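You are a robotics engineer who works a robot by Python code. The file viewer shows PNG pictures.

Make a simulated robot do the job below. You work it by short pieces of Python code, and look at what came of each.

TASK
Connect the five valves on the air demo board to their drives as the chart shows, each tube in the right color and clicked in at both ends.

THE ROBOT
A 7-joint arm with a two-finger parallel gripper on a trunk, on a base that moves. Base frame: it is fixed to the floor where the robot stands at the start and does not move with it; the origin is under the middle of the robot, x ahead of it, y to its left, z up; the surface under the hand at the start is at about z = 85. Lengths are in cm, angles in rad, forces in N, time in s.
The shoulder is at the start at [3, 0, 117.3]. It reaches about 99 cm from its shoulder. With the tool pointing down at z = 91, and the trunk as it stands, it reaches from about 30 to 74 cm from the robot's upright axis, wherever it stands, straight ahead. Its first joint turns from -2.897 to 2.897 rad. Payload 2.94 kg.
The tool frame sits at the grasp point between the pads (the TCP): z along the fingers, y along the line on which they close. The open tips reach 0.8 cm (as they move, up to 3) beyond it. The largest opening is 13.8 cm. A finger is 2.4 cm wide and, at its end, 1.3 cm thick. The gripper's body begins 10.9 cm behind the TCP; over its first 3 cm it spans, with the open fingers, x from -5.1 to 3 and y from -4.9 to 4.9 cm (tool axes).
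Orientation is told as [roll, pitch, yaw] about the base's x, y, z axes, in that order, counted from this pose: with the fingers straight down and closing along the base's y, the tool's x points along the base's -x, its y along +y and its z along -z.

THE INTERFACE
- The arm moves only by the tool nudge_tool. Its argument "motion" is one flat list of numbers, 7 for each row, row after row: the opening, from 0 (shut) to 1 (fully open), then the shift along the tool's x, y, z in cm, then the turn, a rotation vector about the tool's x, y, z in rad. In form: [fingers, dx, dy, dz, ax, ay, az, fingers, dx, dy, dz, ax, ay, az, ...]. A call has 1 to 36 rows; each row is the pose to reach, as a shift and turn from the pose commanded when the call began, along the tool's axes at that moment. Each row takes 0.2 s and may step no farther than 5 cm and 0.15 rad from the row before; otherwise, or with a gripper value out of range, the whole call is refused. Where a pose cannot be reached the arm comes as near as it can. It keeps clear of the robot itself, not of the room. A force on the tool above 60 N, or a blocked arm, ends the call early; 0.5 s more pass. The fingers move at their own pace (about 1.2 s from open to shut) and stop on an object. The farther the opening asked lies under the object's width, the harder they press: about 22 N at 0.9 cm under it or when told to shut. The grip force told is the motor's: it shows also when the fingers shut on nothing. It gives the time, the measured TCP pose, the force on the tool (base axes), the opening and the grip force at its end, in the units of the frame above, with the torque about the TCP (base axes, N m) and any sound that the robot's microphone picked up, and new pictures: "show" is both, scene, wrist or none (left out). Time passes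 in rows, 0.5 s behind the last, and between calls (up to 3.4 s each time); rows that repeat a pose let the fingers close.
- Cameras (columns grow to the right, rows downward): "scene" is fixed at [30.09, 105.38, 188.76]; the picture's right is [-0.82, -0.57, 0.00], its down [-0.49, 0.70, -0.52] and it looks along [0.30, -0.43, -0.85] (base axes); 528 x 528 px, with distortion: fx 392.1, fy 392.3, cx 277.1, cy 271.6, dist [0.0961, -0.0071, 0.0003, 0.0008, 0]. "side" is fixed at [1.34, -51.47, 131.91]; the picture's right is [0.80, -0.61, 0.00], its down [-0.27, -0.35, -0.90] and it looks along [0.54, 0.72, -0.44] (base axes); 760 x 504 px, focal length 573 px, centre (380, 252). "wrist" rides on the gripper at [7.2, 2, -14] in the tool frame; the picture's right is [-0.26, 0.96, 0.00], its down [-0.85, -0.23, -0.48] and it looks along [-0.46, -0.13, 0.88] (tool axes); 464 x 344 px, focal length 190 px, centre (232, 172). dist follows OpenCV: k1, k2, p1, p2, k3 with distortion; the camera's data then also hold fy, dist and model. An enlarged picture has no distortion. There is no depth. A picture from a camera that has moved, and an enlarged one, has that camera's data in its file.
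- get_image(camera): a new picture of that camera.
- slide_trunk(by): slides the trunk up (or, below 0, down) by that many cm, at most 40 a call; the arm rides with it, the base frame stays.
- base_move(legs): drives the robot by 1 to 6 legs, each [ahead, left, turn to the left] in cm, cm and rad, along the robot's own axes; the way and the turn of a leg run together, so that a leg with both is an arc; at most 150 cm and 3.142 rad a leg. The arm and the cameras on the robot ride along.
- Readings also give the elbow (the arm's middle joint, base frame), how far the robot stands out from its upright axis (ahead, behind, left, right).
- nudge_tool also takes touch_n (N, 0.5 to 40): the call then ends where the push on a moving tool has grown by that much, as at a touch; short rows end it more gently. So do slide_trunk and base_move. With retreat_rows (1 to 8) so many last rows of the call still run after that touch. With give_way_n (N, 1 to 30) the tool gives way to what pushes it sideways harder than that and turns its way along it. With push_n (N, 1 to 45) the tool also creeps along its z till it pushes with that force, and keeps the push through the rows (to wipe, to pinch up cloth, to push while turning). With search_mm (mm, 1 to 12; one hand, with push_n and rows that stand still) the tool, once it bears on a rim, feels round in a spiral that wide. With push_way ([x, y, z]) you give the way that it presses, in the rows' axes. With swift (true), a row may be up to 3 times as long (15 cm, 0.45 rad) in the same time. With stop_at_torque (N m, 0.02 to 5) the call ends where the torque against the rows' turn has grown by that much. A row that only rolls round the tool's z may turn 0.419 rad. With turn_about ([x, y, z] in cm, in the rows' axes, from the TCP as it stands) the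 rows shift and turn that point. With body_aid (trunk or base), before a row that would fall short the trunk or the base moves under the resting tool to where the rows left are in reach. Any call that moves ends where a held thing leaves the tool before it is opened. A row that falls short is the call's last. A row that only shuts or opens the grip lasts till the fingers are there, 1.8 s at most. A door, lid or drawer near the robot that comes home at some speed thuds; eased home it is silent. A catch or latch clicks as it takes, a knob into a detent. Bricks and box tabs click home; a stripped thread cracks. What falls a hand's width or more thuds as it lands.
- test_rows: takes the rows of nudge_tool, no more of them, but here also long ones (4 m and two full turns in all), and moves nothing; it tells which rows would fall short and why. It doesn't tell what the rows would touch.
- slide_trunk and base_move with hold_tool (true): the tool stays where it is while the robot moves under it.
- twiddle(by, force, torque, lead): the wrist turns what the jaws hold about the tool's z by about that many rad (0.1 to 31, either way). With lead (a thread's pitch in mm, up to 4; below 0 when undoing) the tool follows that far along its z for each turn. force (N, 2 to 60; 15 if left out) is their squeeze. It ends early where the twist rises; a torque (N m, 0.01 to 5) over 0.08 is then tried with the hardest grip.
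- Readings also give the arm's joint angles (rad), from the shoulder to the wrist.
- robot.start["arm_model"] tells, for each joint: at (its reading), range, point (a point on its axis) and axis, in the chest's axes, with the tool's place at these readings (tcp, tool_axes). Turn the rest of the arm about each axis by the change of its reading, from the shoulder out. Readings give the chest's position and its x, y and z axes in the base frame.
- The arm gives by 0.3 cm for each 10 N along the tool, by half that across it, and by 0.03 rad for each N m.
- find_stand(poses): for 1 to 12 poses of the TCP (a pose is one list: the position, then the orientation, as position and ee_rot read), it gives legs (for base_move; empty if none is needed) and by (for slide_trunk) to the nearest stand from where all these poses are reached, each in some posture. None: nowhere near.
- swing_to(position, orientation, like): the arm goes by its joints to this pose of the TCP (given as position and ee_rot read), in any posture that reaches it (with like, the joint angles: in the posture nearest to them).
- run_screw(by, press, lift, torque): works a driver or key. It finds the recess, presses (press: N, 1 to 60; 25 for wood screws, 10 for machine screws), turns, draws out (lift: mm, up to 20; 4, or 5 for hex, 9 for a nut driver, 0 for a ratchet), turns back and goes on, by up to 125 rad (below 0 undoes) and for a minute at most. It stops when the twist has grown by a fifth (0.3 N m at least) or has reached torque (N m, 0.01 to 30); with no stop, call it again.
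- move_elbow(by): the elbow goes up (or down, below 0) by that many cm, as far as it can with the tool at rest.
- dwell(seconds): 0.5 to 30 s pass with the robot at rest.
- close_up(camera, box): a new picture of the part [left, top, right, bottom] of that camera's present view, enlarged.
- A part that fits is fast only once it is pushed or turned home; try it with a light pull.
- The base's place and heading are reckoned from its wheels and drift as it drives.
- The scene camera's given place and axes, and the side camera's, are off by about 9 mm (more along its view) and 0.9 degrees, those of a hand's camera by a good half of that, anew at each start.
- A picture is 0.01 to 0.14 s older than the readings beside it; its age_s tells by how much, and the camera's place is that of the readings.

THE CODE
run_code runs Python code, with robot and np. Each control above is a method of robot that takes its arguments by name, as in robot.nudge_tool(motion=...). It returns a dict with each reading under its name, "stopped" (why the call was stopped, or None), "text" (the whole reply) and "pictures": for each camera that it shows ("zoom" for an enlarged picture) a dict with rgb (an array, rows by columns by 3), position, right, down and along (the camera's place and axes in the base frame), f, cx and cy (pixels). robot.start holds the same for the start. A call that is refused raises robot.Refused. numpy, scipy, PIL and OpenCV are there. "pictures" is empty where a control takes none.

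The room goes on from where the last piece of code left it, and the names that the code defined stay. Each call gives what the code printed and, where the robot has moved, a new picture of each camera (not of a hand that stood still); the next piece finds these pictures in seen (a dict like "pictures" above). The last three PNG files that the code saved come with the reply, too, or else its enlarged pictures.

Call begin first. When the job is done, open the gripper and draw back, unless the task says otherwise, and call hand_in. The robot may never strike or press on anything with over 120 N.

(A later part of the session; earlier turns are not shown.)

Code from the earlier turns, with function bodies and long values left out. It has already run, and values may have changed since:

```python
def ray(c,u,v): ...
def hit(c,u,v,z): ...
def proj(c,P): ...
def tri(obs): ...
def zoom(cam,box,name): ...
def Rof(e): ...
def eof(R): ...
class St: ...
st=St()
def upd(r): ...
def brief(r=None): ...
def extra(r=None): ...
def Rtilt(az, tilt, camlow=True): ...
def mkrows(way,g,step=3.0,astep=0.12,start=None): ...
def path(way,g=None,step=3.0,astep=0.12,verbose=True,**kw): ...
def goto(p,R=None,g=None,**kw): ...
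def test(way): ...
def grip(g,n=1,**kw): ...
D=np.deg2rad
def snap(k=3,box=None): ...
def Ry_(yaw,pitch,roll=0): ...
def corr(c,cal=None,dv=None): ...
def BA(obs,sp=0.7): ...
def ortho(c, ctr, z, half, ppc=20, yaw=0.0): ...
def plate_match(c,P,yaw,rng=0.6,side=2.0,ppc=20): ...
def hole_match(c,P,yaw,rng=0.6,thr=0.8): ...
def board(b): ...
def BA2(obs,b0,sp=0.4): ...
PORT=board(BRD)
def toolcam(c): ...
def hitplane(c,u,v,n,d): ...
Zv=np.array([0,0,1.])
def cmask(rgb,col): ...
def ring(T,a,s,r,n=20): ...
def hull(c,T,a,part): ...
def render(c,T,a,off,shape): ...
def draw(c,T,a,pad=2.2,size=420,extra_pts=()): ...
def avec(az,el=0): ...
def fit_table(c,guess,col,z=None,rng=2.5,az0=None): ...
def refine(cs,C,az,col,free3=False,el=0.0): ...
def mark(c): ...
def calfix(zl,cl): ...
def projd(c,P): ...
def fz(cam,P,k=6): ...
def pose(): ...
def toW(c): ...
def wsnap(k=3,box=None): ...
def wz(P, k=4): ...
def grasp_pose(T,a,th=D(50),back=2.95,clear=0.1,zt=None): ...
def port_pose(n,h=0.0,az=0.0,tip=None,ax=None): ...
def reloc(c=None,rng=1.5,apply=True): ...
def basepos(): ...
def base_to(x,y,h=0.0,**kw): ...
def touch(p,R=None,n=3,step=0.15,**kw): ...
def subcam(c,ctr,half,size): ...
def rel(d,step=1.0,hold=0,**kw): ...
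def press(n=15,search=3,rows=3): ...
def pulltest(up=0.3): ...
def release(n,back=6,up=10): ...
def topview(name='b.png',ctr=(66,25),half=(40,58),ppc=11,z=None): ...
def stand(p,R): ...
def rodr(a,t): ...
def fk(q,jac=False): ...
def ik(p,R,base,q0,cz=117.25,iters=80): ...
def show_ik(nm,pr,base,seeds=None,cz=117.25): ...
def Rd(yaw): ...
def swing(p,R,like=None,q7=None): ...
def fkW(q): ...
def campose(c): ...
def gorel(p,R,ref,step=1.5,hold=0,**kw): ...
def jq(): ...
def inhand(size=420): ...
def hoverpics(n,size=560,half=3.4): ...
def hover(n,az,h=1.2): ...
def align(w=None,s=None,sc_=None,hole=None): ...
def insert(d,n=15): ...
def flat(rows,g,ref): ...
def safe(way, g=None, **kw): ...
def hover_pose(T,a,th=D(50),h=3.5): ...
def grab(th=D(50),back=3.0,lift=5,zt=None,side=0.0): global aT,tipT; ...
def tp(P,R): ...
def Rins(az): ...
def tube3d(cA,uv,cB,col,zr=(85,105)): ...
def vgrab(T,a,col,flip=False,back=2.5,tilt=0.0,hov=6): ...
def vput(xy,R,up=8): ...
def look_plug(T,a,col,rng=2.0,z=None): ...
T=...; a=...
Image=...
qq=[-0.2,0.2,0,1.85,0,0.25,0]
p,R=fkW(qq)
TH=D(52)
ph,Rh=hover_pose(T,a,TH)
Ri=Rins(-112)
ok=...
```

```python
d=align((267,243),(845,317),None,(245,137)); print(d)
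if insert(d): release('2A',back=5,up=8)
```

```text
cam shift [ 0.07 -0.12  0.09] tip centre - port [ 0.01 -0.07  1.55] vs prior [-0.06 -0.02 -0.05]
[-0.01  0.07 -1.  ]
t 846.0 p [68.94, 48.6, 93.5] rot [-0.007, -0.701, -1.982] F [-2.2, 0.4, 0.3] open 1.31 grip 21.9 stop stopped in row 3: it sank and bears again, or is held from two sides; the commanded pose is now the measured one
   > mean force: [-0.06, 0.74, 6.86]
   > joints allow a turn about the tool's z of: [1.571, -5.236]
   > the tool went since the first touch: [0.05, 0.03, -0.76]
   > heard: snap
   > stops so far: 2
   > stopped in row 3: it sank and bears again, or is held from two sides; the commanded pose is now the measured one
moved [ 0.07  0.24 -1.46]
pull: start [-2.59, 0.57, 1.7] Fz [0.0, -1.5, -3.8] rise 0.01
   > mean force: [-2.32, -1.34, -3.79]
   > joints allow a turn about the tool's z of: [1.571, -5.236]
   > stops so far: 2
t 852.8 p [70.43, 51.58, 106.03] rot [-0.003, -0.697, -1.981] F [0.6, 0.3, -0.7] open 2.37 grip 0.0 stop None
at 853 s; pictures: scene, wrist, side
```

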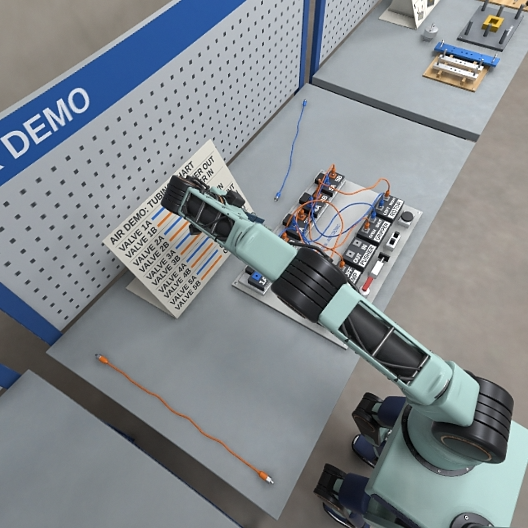

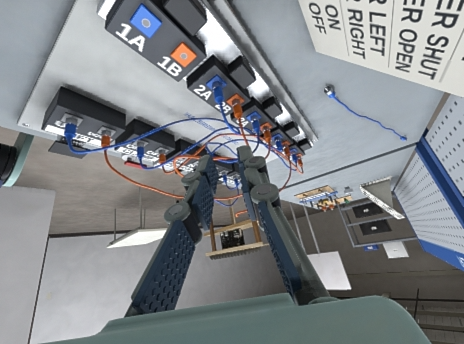

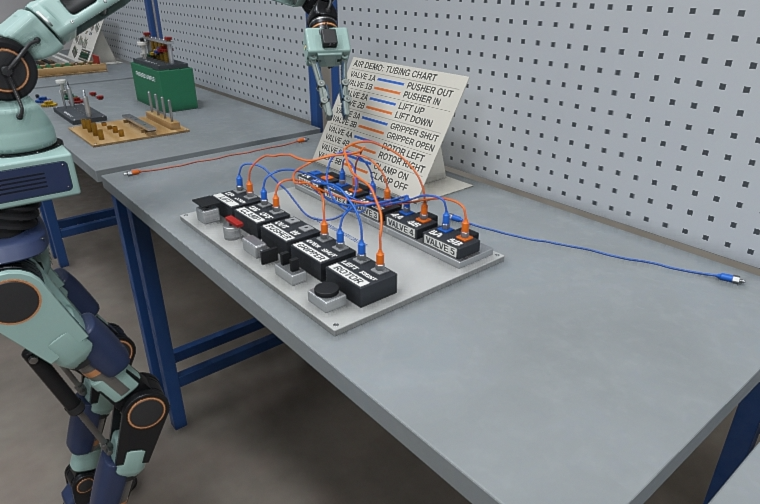

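```python
ok=safe([(np.array([68,58,115.]),Rd(-105)),(np.array([58,78,113.]),Rd(-40))],g=0.18); jq()
T,a,e=fit_table(fz('scene',np.array([36.8,98.8,85.66])),(36.8,98.8),'o',rng=2.5,az0=np.pi); print(T,a,e)
ph,Rh=hover_pose(T,a,TH); show_ik('pick',(ph,Rh),basepos())
topview(ctr=(62,80),half=36,ppc=12)
```

```text
t 857.1 p [59.52, 76.44, 113.26] rot [-0.004, -0.002, -0.719] F [-0.1, -0.1, -0.2] open 2.51 grip 0.1 stop None
   q [-0.044, 0.293, 0.061, 1.665, -0.021, 1.187, 0.808] elbow [25.99, 73.76, 150.31]
[34.   98.75 85.66] [-1.   -0.02  0.  ] 0.005421913732476085
pick (np.float64(7.941735865564003), np.float64(73.22761505848912), np.float64(0.00676544161908961)) err 0.0 margin 0.55 [-0.11  1.11  0.57  1.47 -0.04  1.46  0.62] elbow [ 43.98  79.12 130.73]
Traceback (most recent call last):
  File "code112", line 4, in <module>
    topview(ctr=(62,80),half=36,ppc=12)
    ~~~~~~~^^^^^^^^^^^^^^^^^^^^^^^^^^^^
  File "code25", line 6, in topview
    pts=np.array([projd(FC['scene'],[ctr[0]+i*half[0],ctr[1]+j*half[1],86]) for i in(-1,1) for j in(-1,1)])
                                              ~~~~^^^
TypeError: 'int' object is not subscriptable
at 857 s; pictures: scene, wrist, side, 1522_zoom.png
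```

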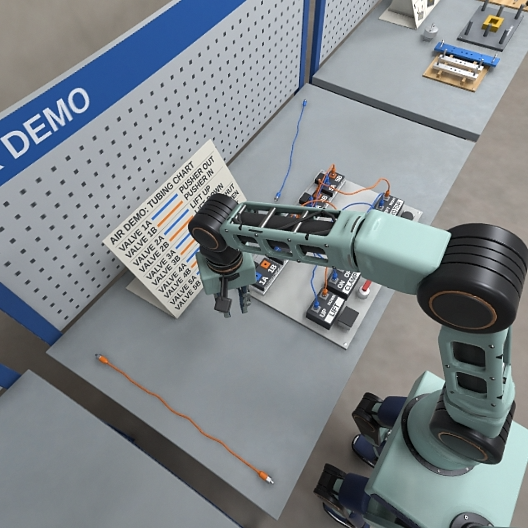

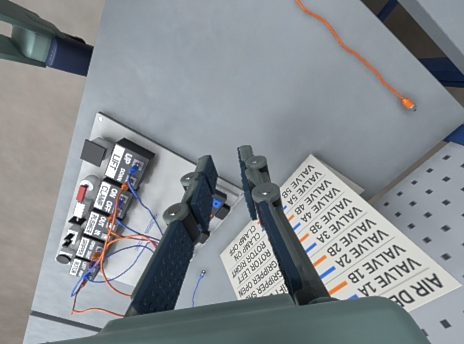

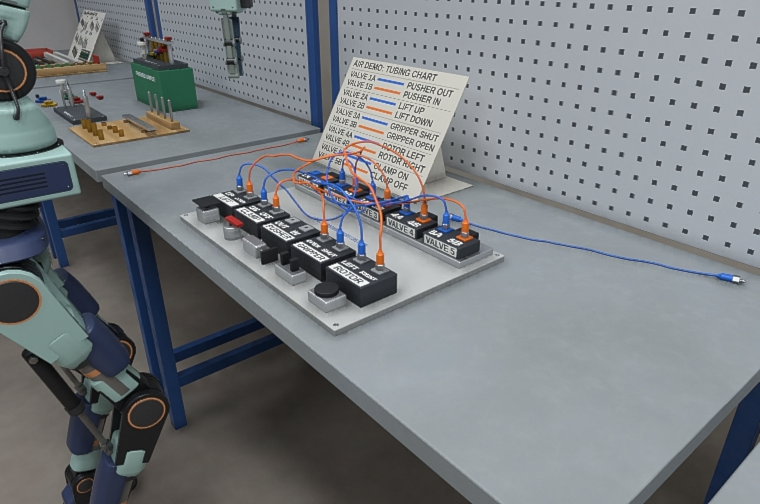

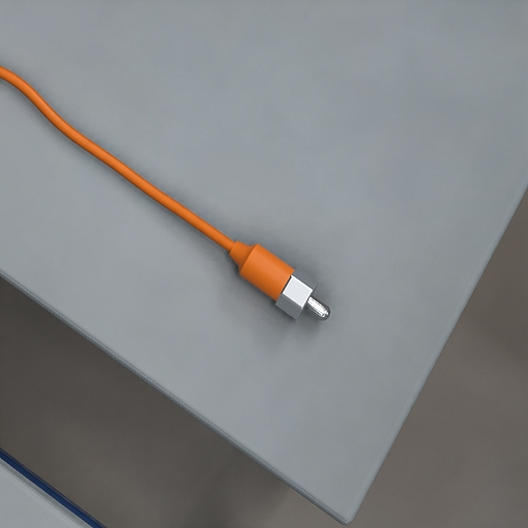

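```python
ok=safe([(np.array([50,92,108.]),Rd(0)),(ph+8*Zv,Rh),(ph,Rh)],g=0.18); jq()
if ok:
    look_plug(T,a,'o')
    if st.fit<0.03: print(grab(TH))
```

```text
t 861.7 p [41.45, 98.61, 91.07] rot [-0.005, 0.907, 0.001] F [-0.3, 0.5, -0.3] open 2.51 grip 0.0 stop None
   q [-0.269, 1.042, 0.332, 1.464, 0.131, 1.475, 0.473] elbow [43.8, 82.12, 132.4]
plug [33.74 98.49 85.66] az -178.2 fit 0.0037
second look [33.96 98.49 85.66] fit 0.0063 to go [ 0.14  0.06 -1.13]
touch corner z 85.30
opening 1.3 F [-0.11, -0.01, 0.23]
t 868.4 p [40.29, 97.65, 92.84] rot [0.001, 0.911, 0.002] F [-0.7, 0.3, -0.7] open 1.3 grip 22.0 stop None
True
at 868 s; pictures: scene, wrist, side, a.png
```

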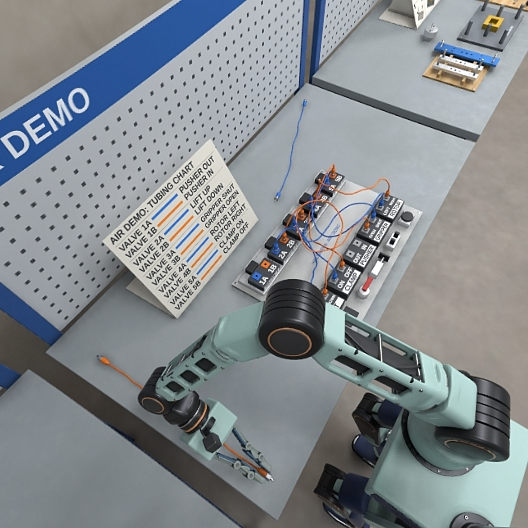

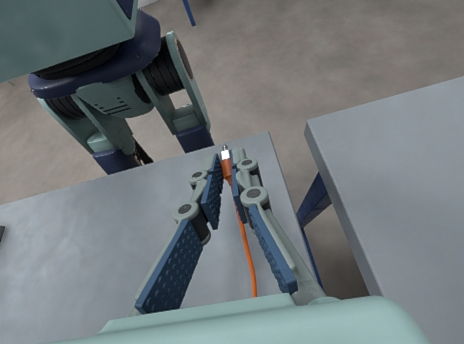

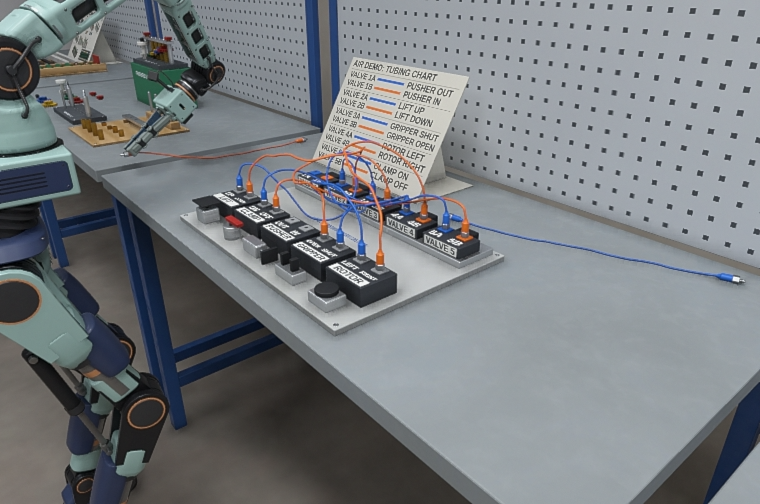

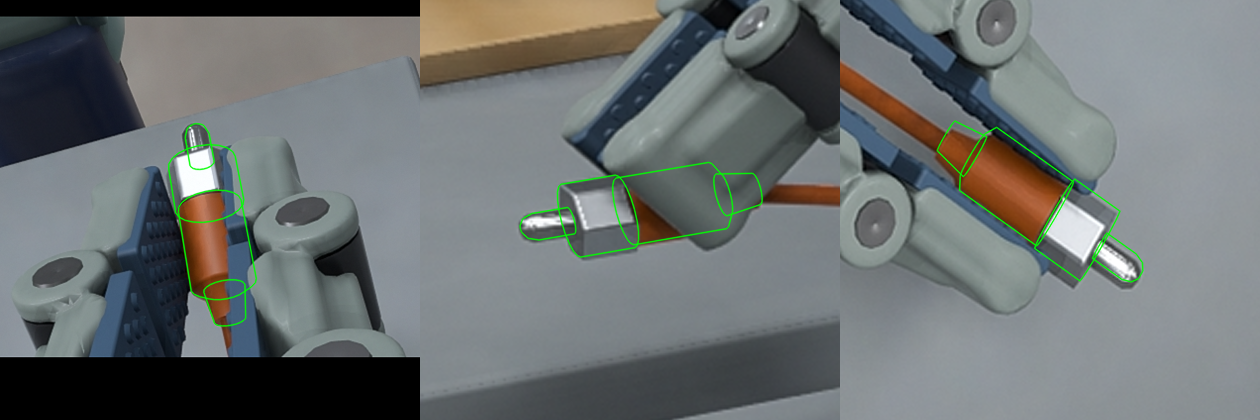

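```python
ok=safe([tp((31,90,97),Rh),tp((35,77,103),Rh),tp((45,66,108),Rtilt(D(175),D(25),False))],step=2.0); jq()
```

```text
t 874.5 p [49.09, 64.55, 111.73] rot [-0.002, 0.433, -0.111] F [0.1, -0.1, -0.5] open 1.3 grip 21.6 stop None
   q [0.283, 0.375, 0.136, 1.67, -0.075, 1.531, -0.037] elbow [28.02, 68.6, 149.16]
at 875 s; pictures: scene, wrist, side
```

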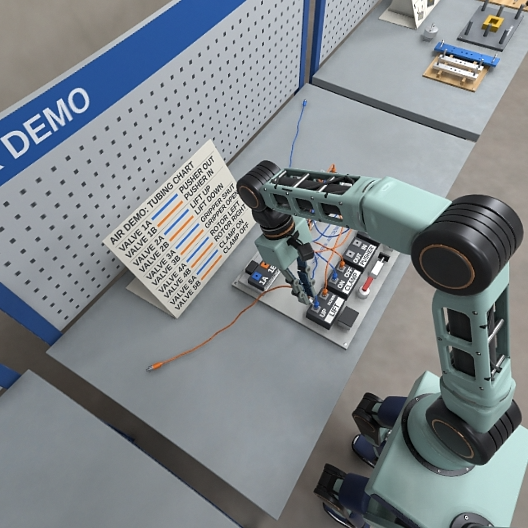

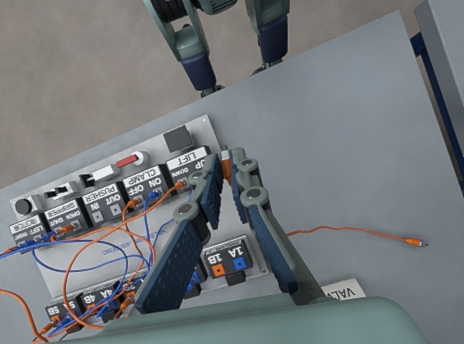

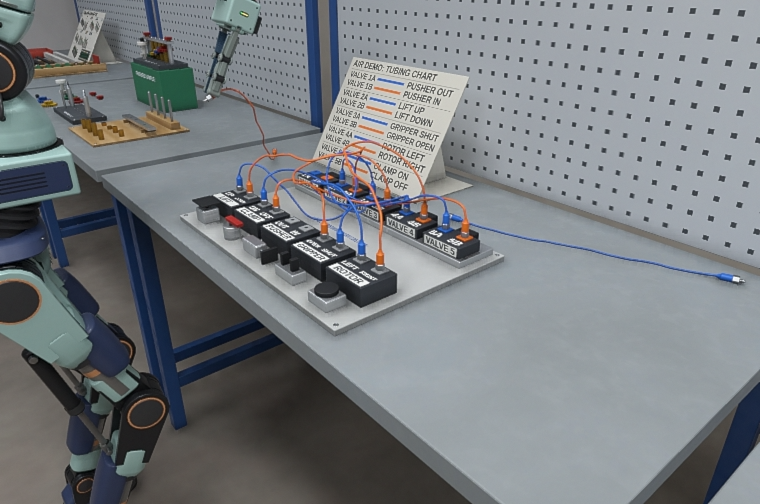

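```python
AZ=-48
ok=safe([tp((58,58,108),Rd(-35)),port_pose('1B',12,D(AZ)),port_pose('1B',3,D(AZ))],step=2.0); jq()
if ok: hover('1B',D(AZ))
```

```text
t 880.7 p [66.69, 53.83, 97.48] rot [-0.003, -0.659, -0.866] F [-0.2, -0.6, 1.1] open 1.3 grip 21.8 stop None
   q [-0.332, 0.616, -0.557, 2.0, -0.902, 0.178, 1.641] elbow [34.85, 78.35, 144.82]
t 881.5 p [66.96, 53.89, 95.53] rot [0.007, -0.668, -0.862] F [0.1, 0.4, -0.3] open 1.3 grip 21.8 stop None
   q [-0.396, 0.693, -0.641, 2.004, -0.909, 0.091, 1.702] elbow [36.37, 80.44, 143.12]
marks tip [array([289., 243.]), array([857., 321.]), array([1386.,  297.])] cone [array([344., 552.]), array([841., -11.]), array([1380.,  109.])] hole [255. 144.] tip off [0.22 0.   1.2 ]
at 881 s; pictures: scene, wrist, side, a.png
```

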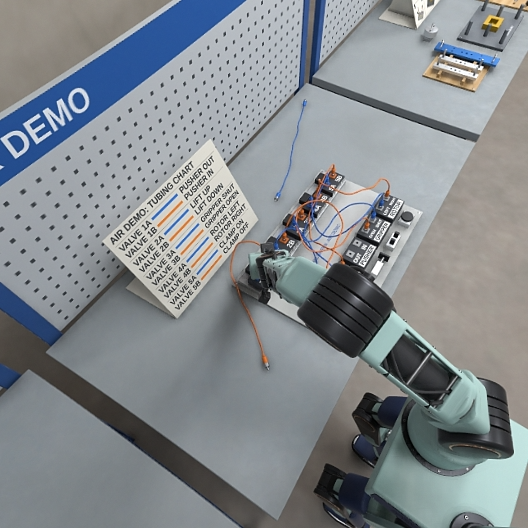

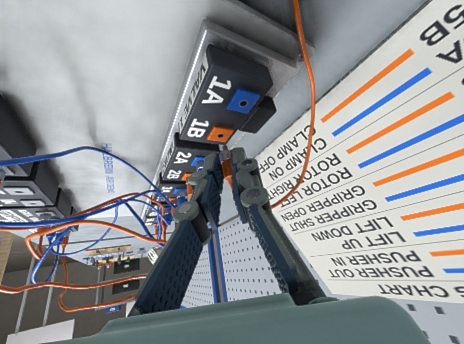

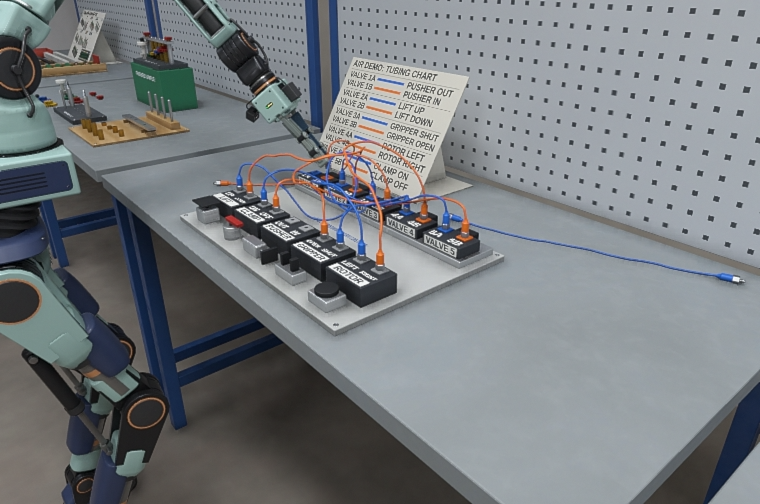

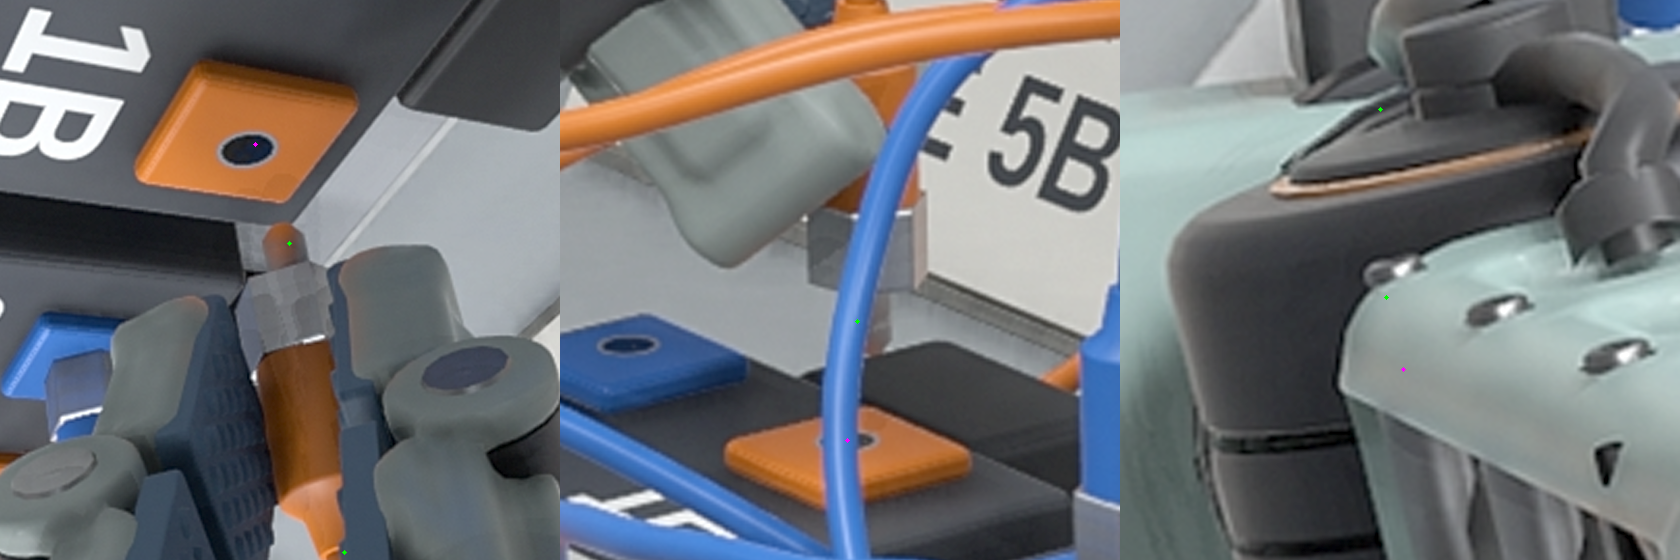

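```python
AZ=-72
show_ik('1B',port_pose('1B',0,D(AZ)),basepos())
ok=safe([port_pose('1B',3,D(-48)),port_pose('1B',3,D(AZ))],step=1.5); jq()
if ok: hover('1B',D(AZ))
```

```text
1B (np.float64(7.941735865564003), np.float64(73.22761505848912), np.float64(0.00676544161908961)) err 0.0 margin 0.81 [-0.34  0.8  -0.5   1.76 -0.6   0.52  1.78] elbow [ 37.69  81.21 140.25]
t 883.6 p [67.43, 54.56, 97.69] rot [-0.003, -0.662, -1.282] F [-0.2, -0.5, 0.2] open 1.3 grip 21.6 stop None
   q [-0.302, 0.712, -0.442, 1.759, -0.648, 0.592, 1.772] elbow [37.57, 79.06, 142.0]
t 884.3 p [67.49, 54.39, 95.79] rot [-0.002, -0.665, -1.28] F [-0.2, 1.1, 0.0] open 1.3 grip 21.9 stop None
   q [-0.307, 0.756, -0.45, 1.758, -0.651, 0.557, 1.798] elbow [38.65, 79.22, 140.82]
marks tip [array([270., 235.]), array([836., 327.]), array([1399.,  313.])] cone [array([326., 546.]), array([822.,  -6.]), array([1392.,  124.])] hole [256. 144.] tip off [-0.03  0.08  1.15]
at 884 s; pictures: scene, wrist, side, a.png
```

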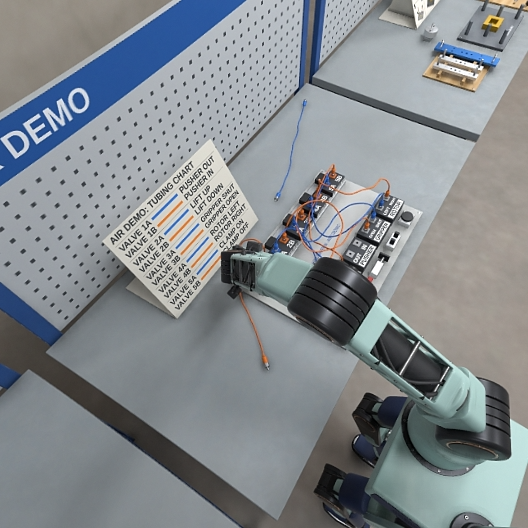

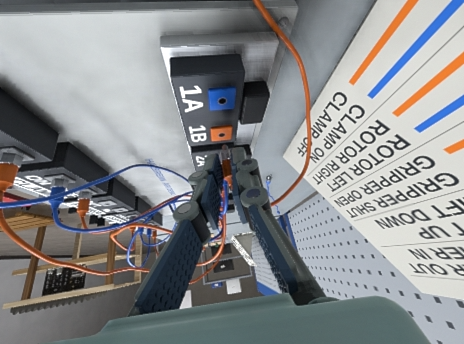

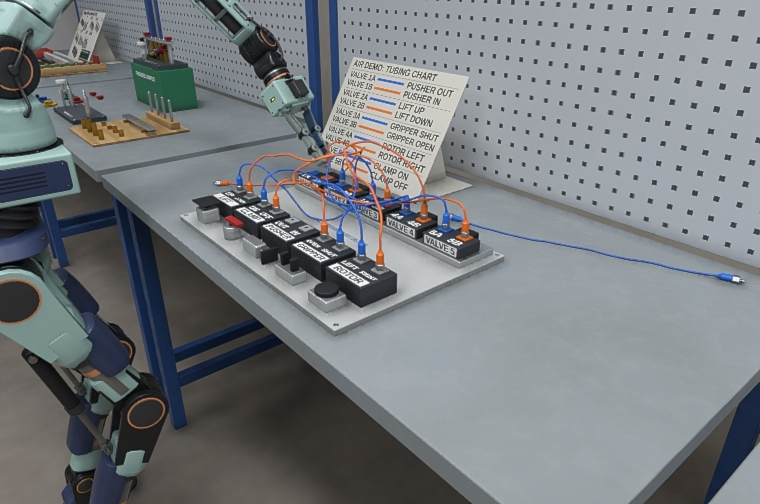

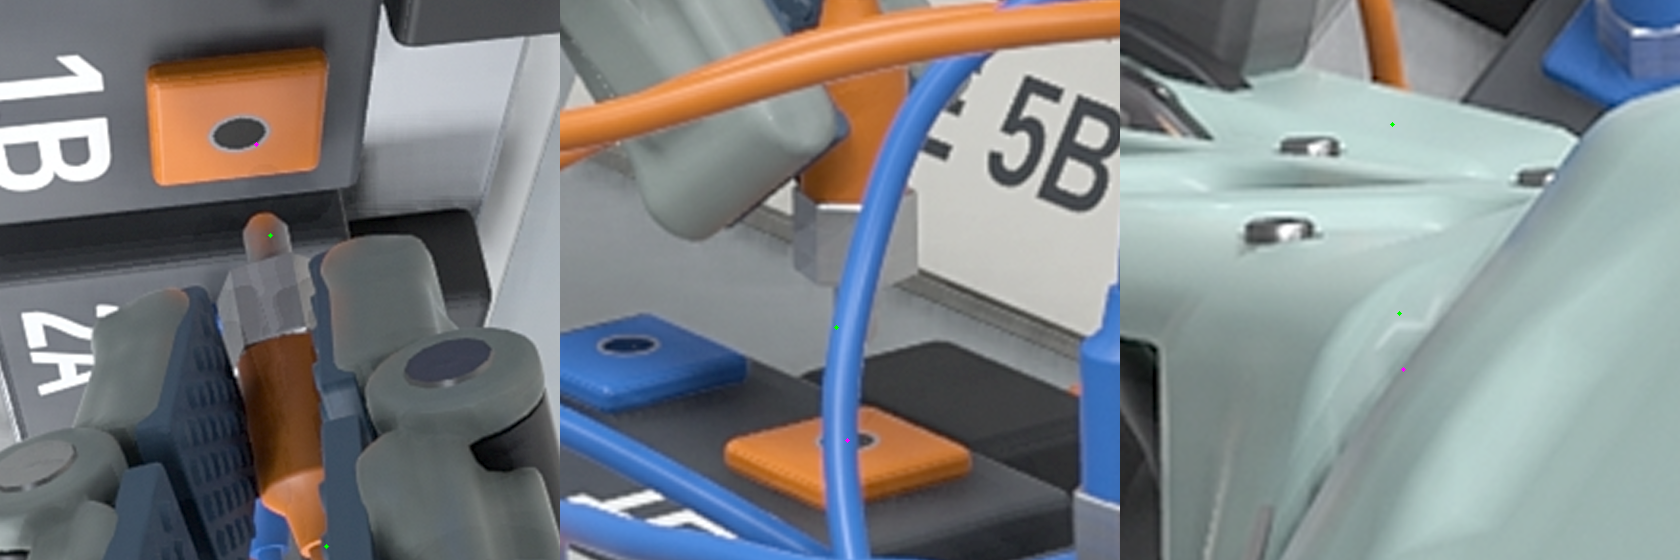

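```python
d=align((266,234),(857,325),None,(241,133)); print(d)
if insert(d): release('1B',back=5,up=8)
```

```text
cam shift [ 0.17 -0.07  0.13] tip centre - port [ 0.12 -0.12  1.44] vs prior [-0.02 -0.13 -0.09]
[-0.12  0.12 -0.89]
t 889.3 p [67.45, 54.62, 93.49] rot [-0.003, -0.718, -1.288] F [-0.8, 2.3, 2.5] open 1.3 grip 21.8 stop stopped in row 3: it sank and bears again, or is held from two sides; the commanded pose is now the measured one
   > mean force: [-0.59, 0.48, 7.17]
   > joints allow a turn about the tool's z of: [2.443, -5.236]
   > the tool went since the first touch: [-0.01, 0.09, -0.78]
   > heard: snap
   > stops so far: 2
   > stopped in row 3: it sank and bears again, or is held from two sides; the commanded pose is now the measured one
moved [-0.04 -0.01 -1.55]
pull: start [-1.34, 1.28, 2.12] Fz [0.5, -1.5, -6.5] rise 0.04
   > mean force: [-1.89, 2.03, -6.48]
   > joints allow a turn about the tool's z of: [2.443, -5.236]
   > stops so far: 2
t 896.6 p [66.41, 57.81, 105.93] rot [-0.004, -0.714, -1.289] F [0.7, -0.6, 0.0] open 2.36 grip 0.1 stop None
at 897 s; pictures: scene, wrist, side
```

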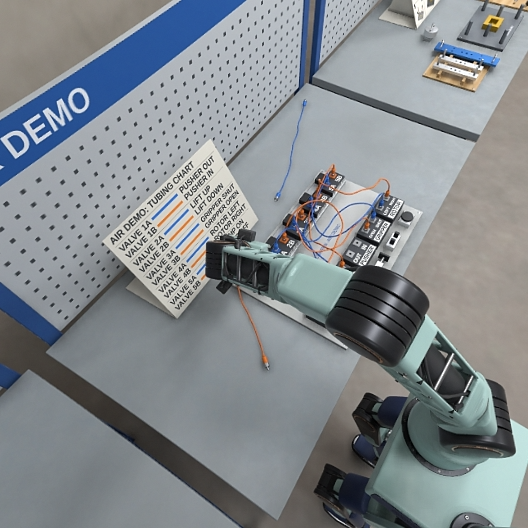

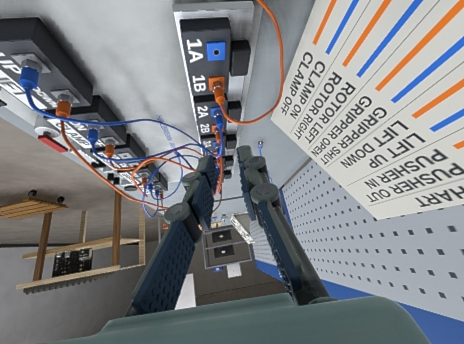

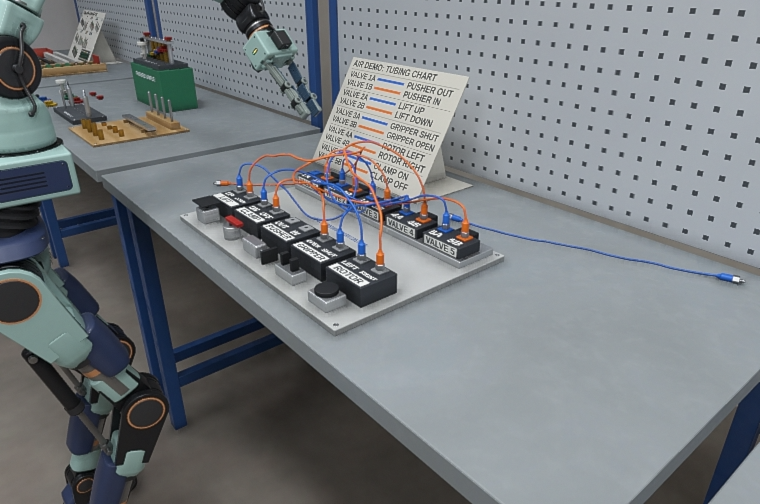

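```python
ok=safe([(np.array([64,62,114.]),Rtilt(D(-65),D(20),True))],g=0.18); jq()
o,dv=ray(seen['scene'],265,361); 
c=fz('scene',np.array([55,76,85.66])); Image.fromarray(c['rgb']).save('b.png')
T,a,e=fit_table(c,(55,76),'o',rng=4,az0=D(145)); print(T,np.degrees(np.arctan2(a[1],a[0])),e)
ph,Rh=hover_pose(T,a,TH); show_ik('pick',(ph,Rh),basepos())
Image.fromarray(draw(c,T,a)).save('a.png')
for b in [(8,73,0),(4,68,0),(0,62,0),(8,-8,0),(14,0,0)]:
    for az in (0,-20,20): show_ik('IN %d'%az,port_pose('IN',0,D(az)),b)
```

```text
t 897.8 p [64.96, 60.52, 113.94] rot [0.005, -0.356, -1.157] F [0.7, -1.2, -1.0] open 2.45 grip 0.0 stop None
   q [-0.173, 0.358, -0.302, 1.62, -0.236, 1.002, 1.145] elbow [27.89, 74.56, 149.53]
[49.44 78.51 85.66] 143.53609848828174 0.011686862562862412
pick (np.float64(7.941735865564003), np.float64(73.22761505848912), np.float64(0.00676544161908961)) err 0.0 margin 0.41 [0.44 1.17 0.46 1.23 0.02 1.59 0.57] elbow [ 42.86  60.34 128.33]
IN 0 (8, 73, 0) err 0.0 margin 0.59 [ 1.99  1.07  1.14  1.97 -0.84  0.39 -0.52] elbow [  0.84  42.22 133.29]
IN -20 (8, 73, 0) err 0.0 margin 0.41 [ 1.7   0.71  0.77  2.15  0.02 -0.05 -0.85] elbow [ 10.15  47.57 142.95]
IN 20 (8, 73, 0) err 0.0 margin 0.83 [ 1.94  1.19  1.18  1.73 -0.57  0.72 -1.11] elbow [  1.76  40.22 129.42]
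IN 0 (4, 68, 0) err 0.0 margin 0.50 [ 1.86  1.    1.11  2.06 -1.04  0.28 -0.2 ] elbow [  1.01  37.38 135.55]
IN -20 (4, 68, 0) err 0.0 margin 0.35 [ 1.47  0.63  0.67  2.21 -0.06 -0.15 -0.6 ] elbow [ 11.51  44.85 144.67]
IN 20 (4, 68, 0) err 0.0 margin 0.73 [ 1.88  1.18  1.2   1.84 -0.69  0.62 -0.91] elbow [ -0.08  34.88 129.94]
IN 0 (0, 62, 0) err 0.0 margin 0.42 [ 1.54  0.75  0.84  2.14  0.12  0.03 -1.09] elbow [  6.45  35.9  142.05]
IN -20 (0, 62, 0) err 0.0 margin 0.30 [ 1.12  0.55  0.48  2.26 -0.08 -0.24 -0.35] elbow [ 13.79  43.42 146.34]
IN 20 (0, 62, 0) err 0.0 margin 0.62 [ 1.78  1.14  1.2   1.94 -0.82  0.5  -0.67] elbow [ -0.66  28.82 131.18]
IN 0 (8, -8, 0) err 0.0 margin 0.58 [-1.46  0.66 -0.4   1.99 -0.99  0.44  2.07] elbow [ 14.99  16.38 143.66]
IN -20 (8, -8, 0) err 0.0 margin 0.82 [-1.41  0.76 -0.32  1.75 -0.68  0.75  2.06] elbow [ 16.46  18.68 141.05]
IN 20 (8, -8, 0) err 0.0 margin 0.40 [-1.7   0.7  -0.77  2.17 -0.01 -0.06  0.83] elbow [ 10.23  17.27 143.11]
IN 0 (14, 0, 0) err 0.0 margin 0.25 [-2.04  0.75 -0.98  2.32 -0.24  0.13  1.52] elbow [  7.74  24.44 142.25]
IN -20 (14, 0, 0) err 0.0 margin 0.46 [-1.68  0.64 -0.54  2.1  -0.68  0.58  2.18] elbow [ 16.14  23.97 144.32]
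IN 20 (14, 0, 0) err 0.0 margin 0.08 [-1.78  0.53 -0.76  2.48  0.48 -0.25  0.33] elbow [ 15.15  20.52 146.97]
at 898 s; pictures: scene, wrist, side, b.png, a.png
```

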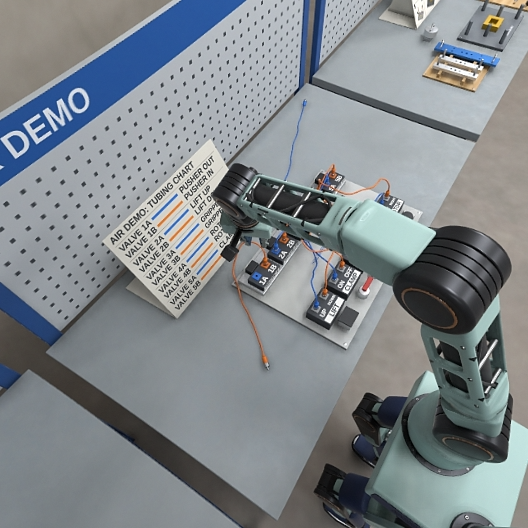

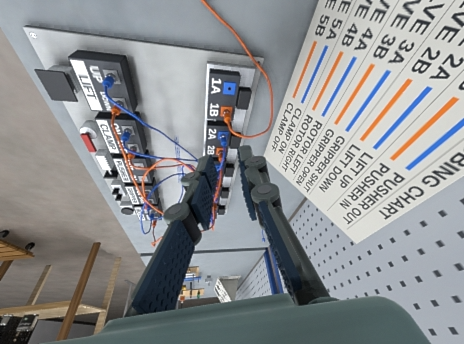

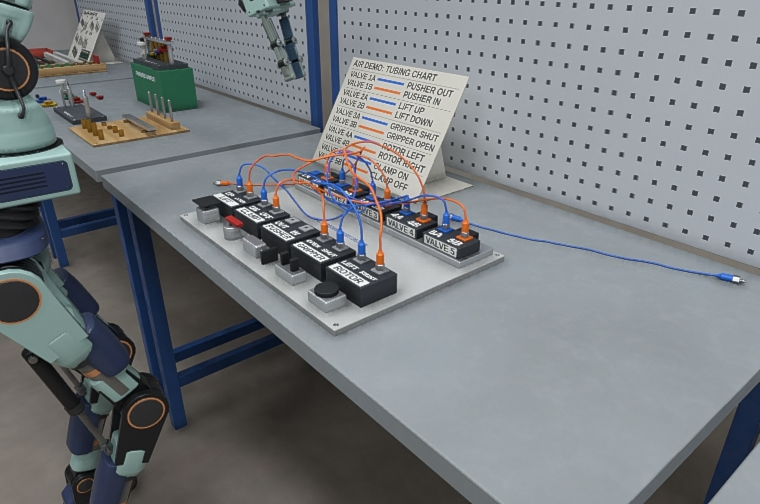

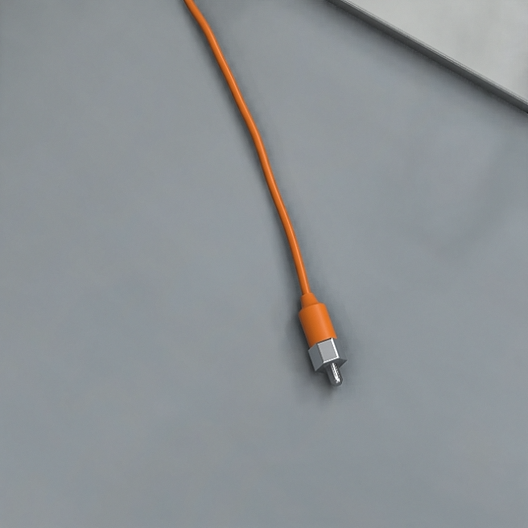

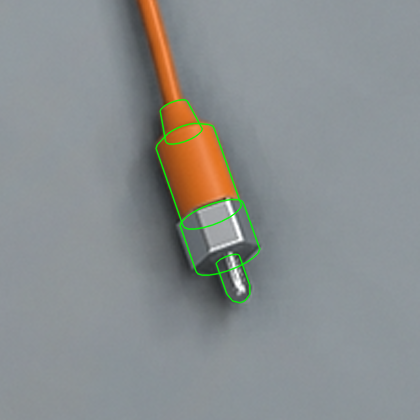

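```python
ok=safe([(np.array([58,72,112.]),Rd(-40)),(ph+10*Zv,Rh),(ph,Rh)],g=0.18); jq()
if ok:
    look_plug(T,a,'o')
    if st.fit<0.03: print(grab(TH))
```

```text
t 902.4 p [55.36, 74.33, 90.84] rot [0.003, 0.916, -0.656] F [0.3, 1.5, 0.1] open 2.45 grip 0.0 stop None
   q [0.176, 1.124, 0.0, 1.22, 0.361, 1.651, 0.323] elbow [45.45, 66.6, 129.47]
plug [49.46 78.33 85.66] az 144.1 fit 0.0073
second look [49.37 78.32 85.66] fit 0.0107 to go [ 0.1   0.05 -1.3 ]
touch corner z 85.38
opening 1.3 F [0.07, 0.11, 0.12]
t 909.3 p [54.24, 74.55, 92.8] rot [0.0, 0.902, -0.654] F [0.0, -0.5, 0.6] open 1.3 grip 21.9 stop None
True
at 909 s; pictures: scene, wrist, side, a.png
```

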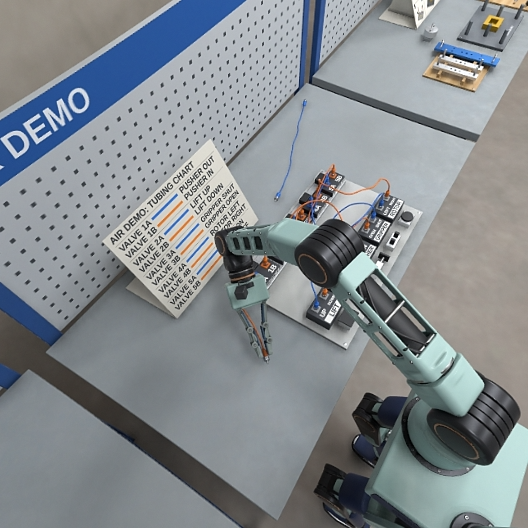

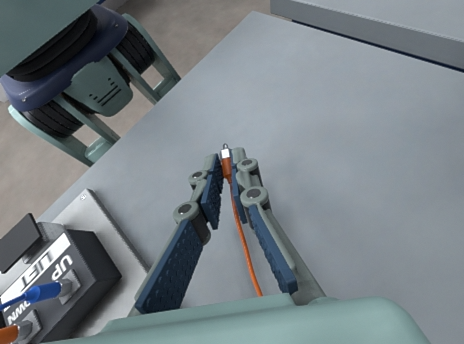

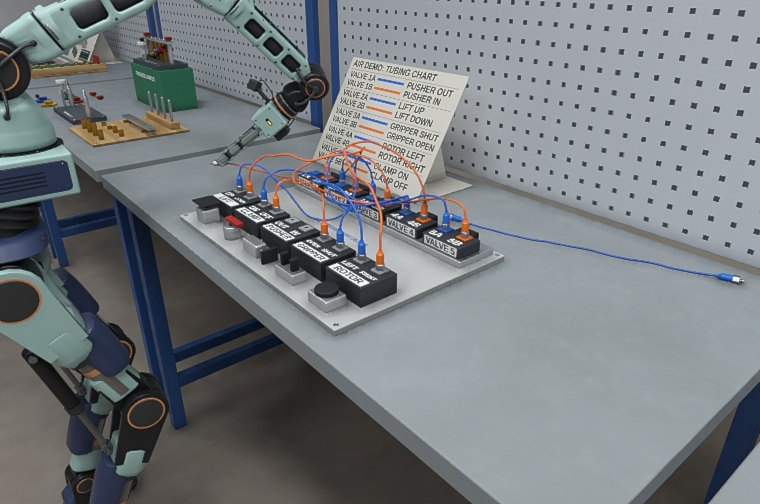

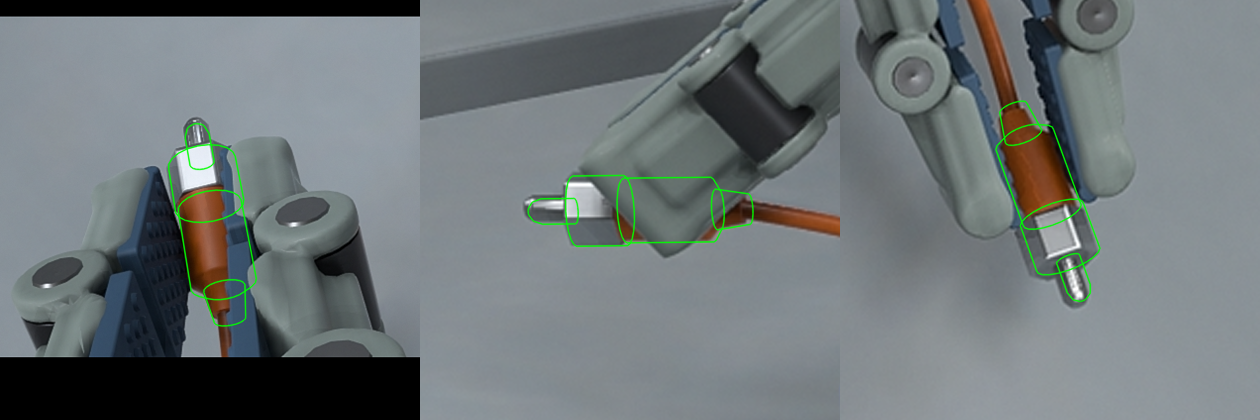

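```python
ok=safe([tp((50,76,104),Rh),tp((53,64,114),Rtilt(D(155),D(25),False)),tp((54,46,117),Rd(-5)),tp((51,34,114),Rtilt(D(10),D(20),True))],step=2.0); jq()
if ok:
    c=wz(PORT['IN'],2); Image.fromarray(c['rgb']).resize((928,688)).save('a.png')
    c=fz('side',np.array([55,38,100.]),2.5); Image.fromarray(c['rgb']).save('b.png')
```

```text
t 917.9 p [50.91, 32.61, 118.53] rot [0.005, -0.345, 0.147] F [-0.4, 0.1, -0.1] open 1.3 grip 22.7 stop None
   q [0.901, 0.379, -0.049, 1.436, 0.356, 1.194, -1.225] elbow [22.1, 59.76, 149.24]
at 918 s; pictures: scene, wrist, side, a.png, b.png
```

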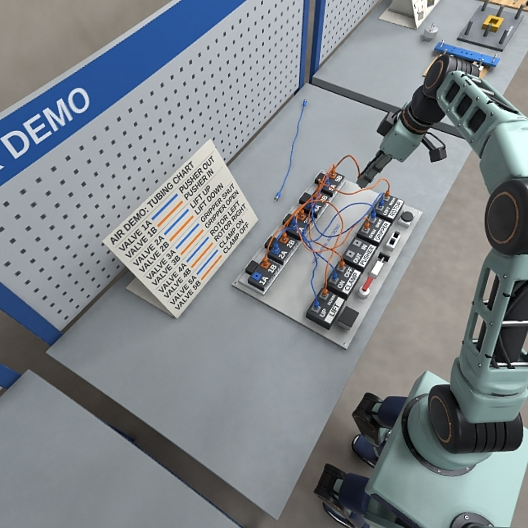

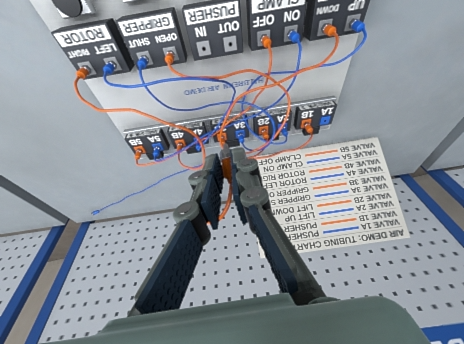

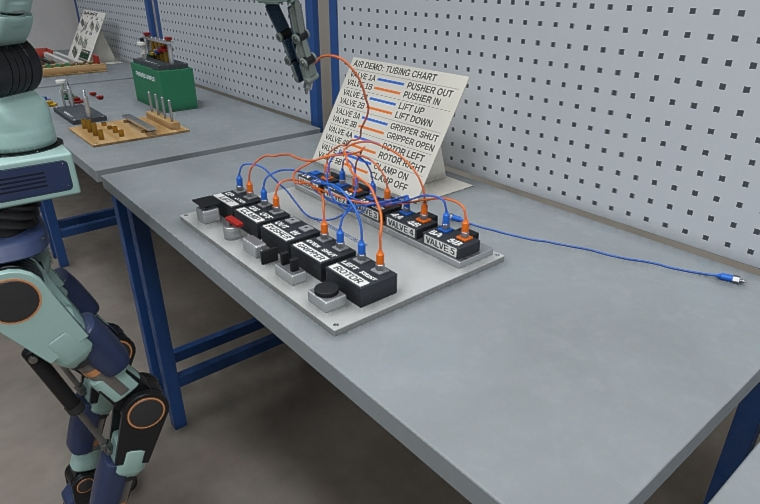

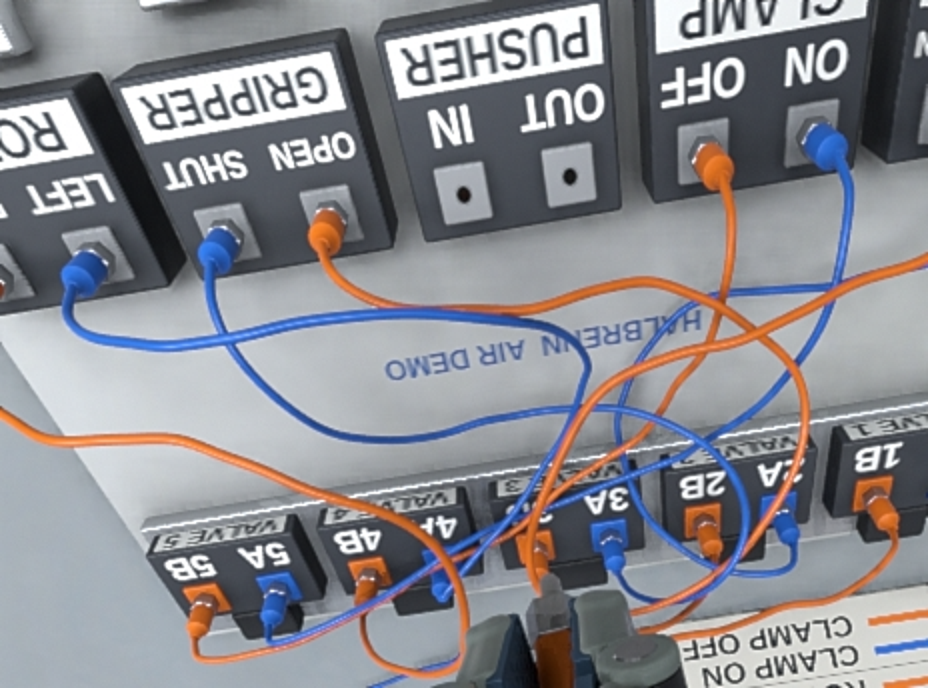

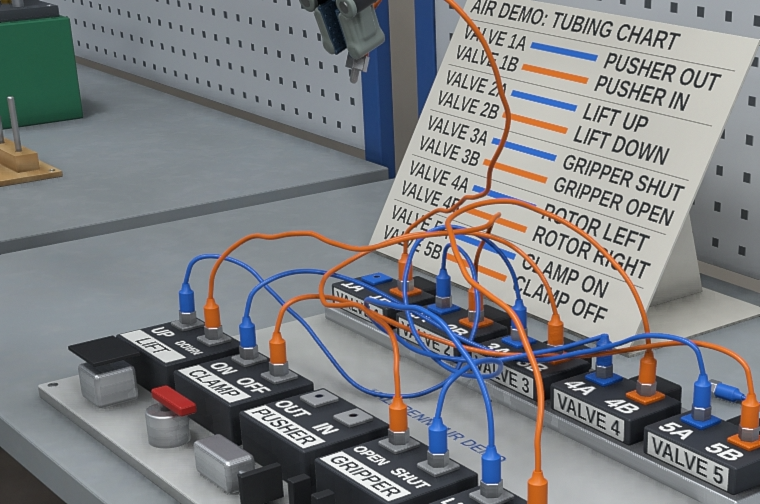

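```python
AZ=10
p_,R_=port_pose('IN',14,D(AZ))
ok=safe([(p_+[-1,0,0],R_),port_pose('IN',3,D(AZ))],step=2.0); jq()
if ok: hover('IN',D(AZ))
```

```text
t 921.7 p [46.99, 30.67, 97.67] rot [-0.009, -0.66, 0.159] F [-0.6, -0.1, -0.3] open 1.3 grip 21.6 stop None
   q [1.241, 0.627, 0.098, 1.838, 0.939, 0.749, -2.075] elbow [19.68, 50.57, 143.92]
t 922.9 p [46.82, 30.91, 95.9] rot [0.007, -0.665, 0.149] F [0.0, -0.6, -0.8] open 1.3 grip 21.6 stop None
   q [1.253, 0.663, 0.11, 1.843, 0.96, 0.731, -2.112] elbow [19.89, 49.29, 143.27]
marks tip [array([300., 240.]), array([817., 306.]), array([1393.,  325.])] cone [array([356., 554.]), array([798., -12.]), array([1458.,  113.])] hole [256. 144.] tip off [-0.16  0.33  1.34]
at 923 s; pictures: scene, wrist, side, a.png
```

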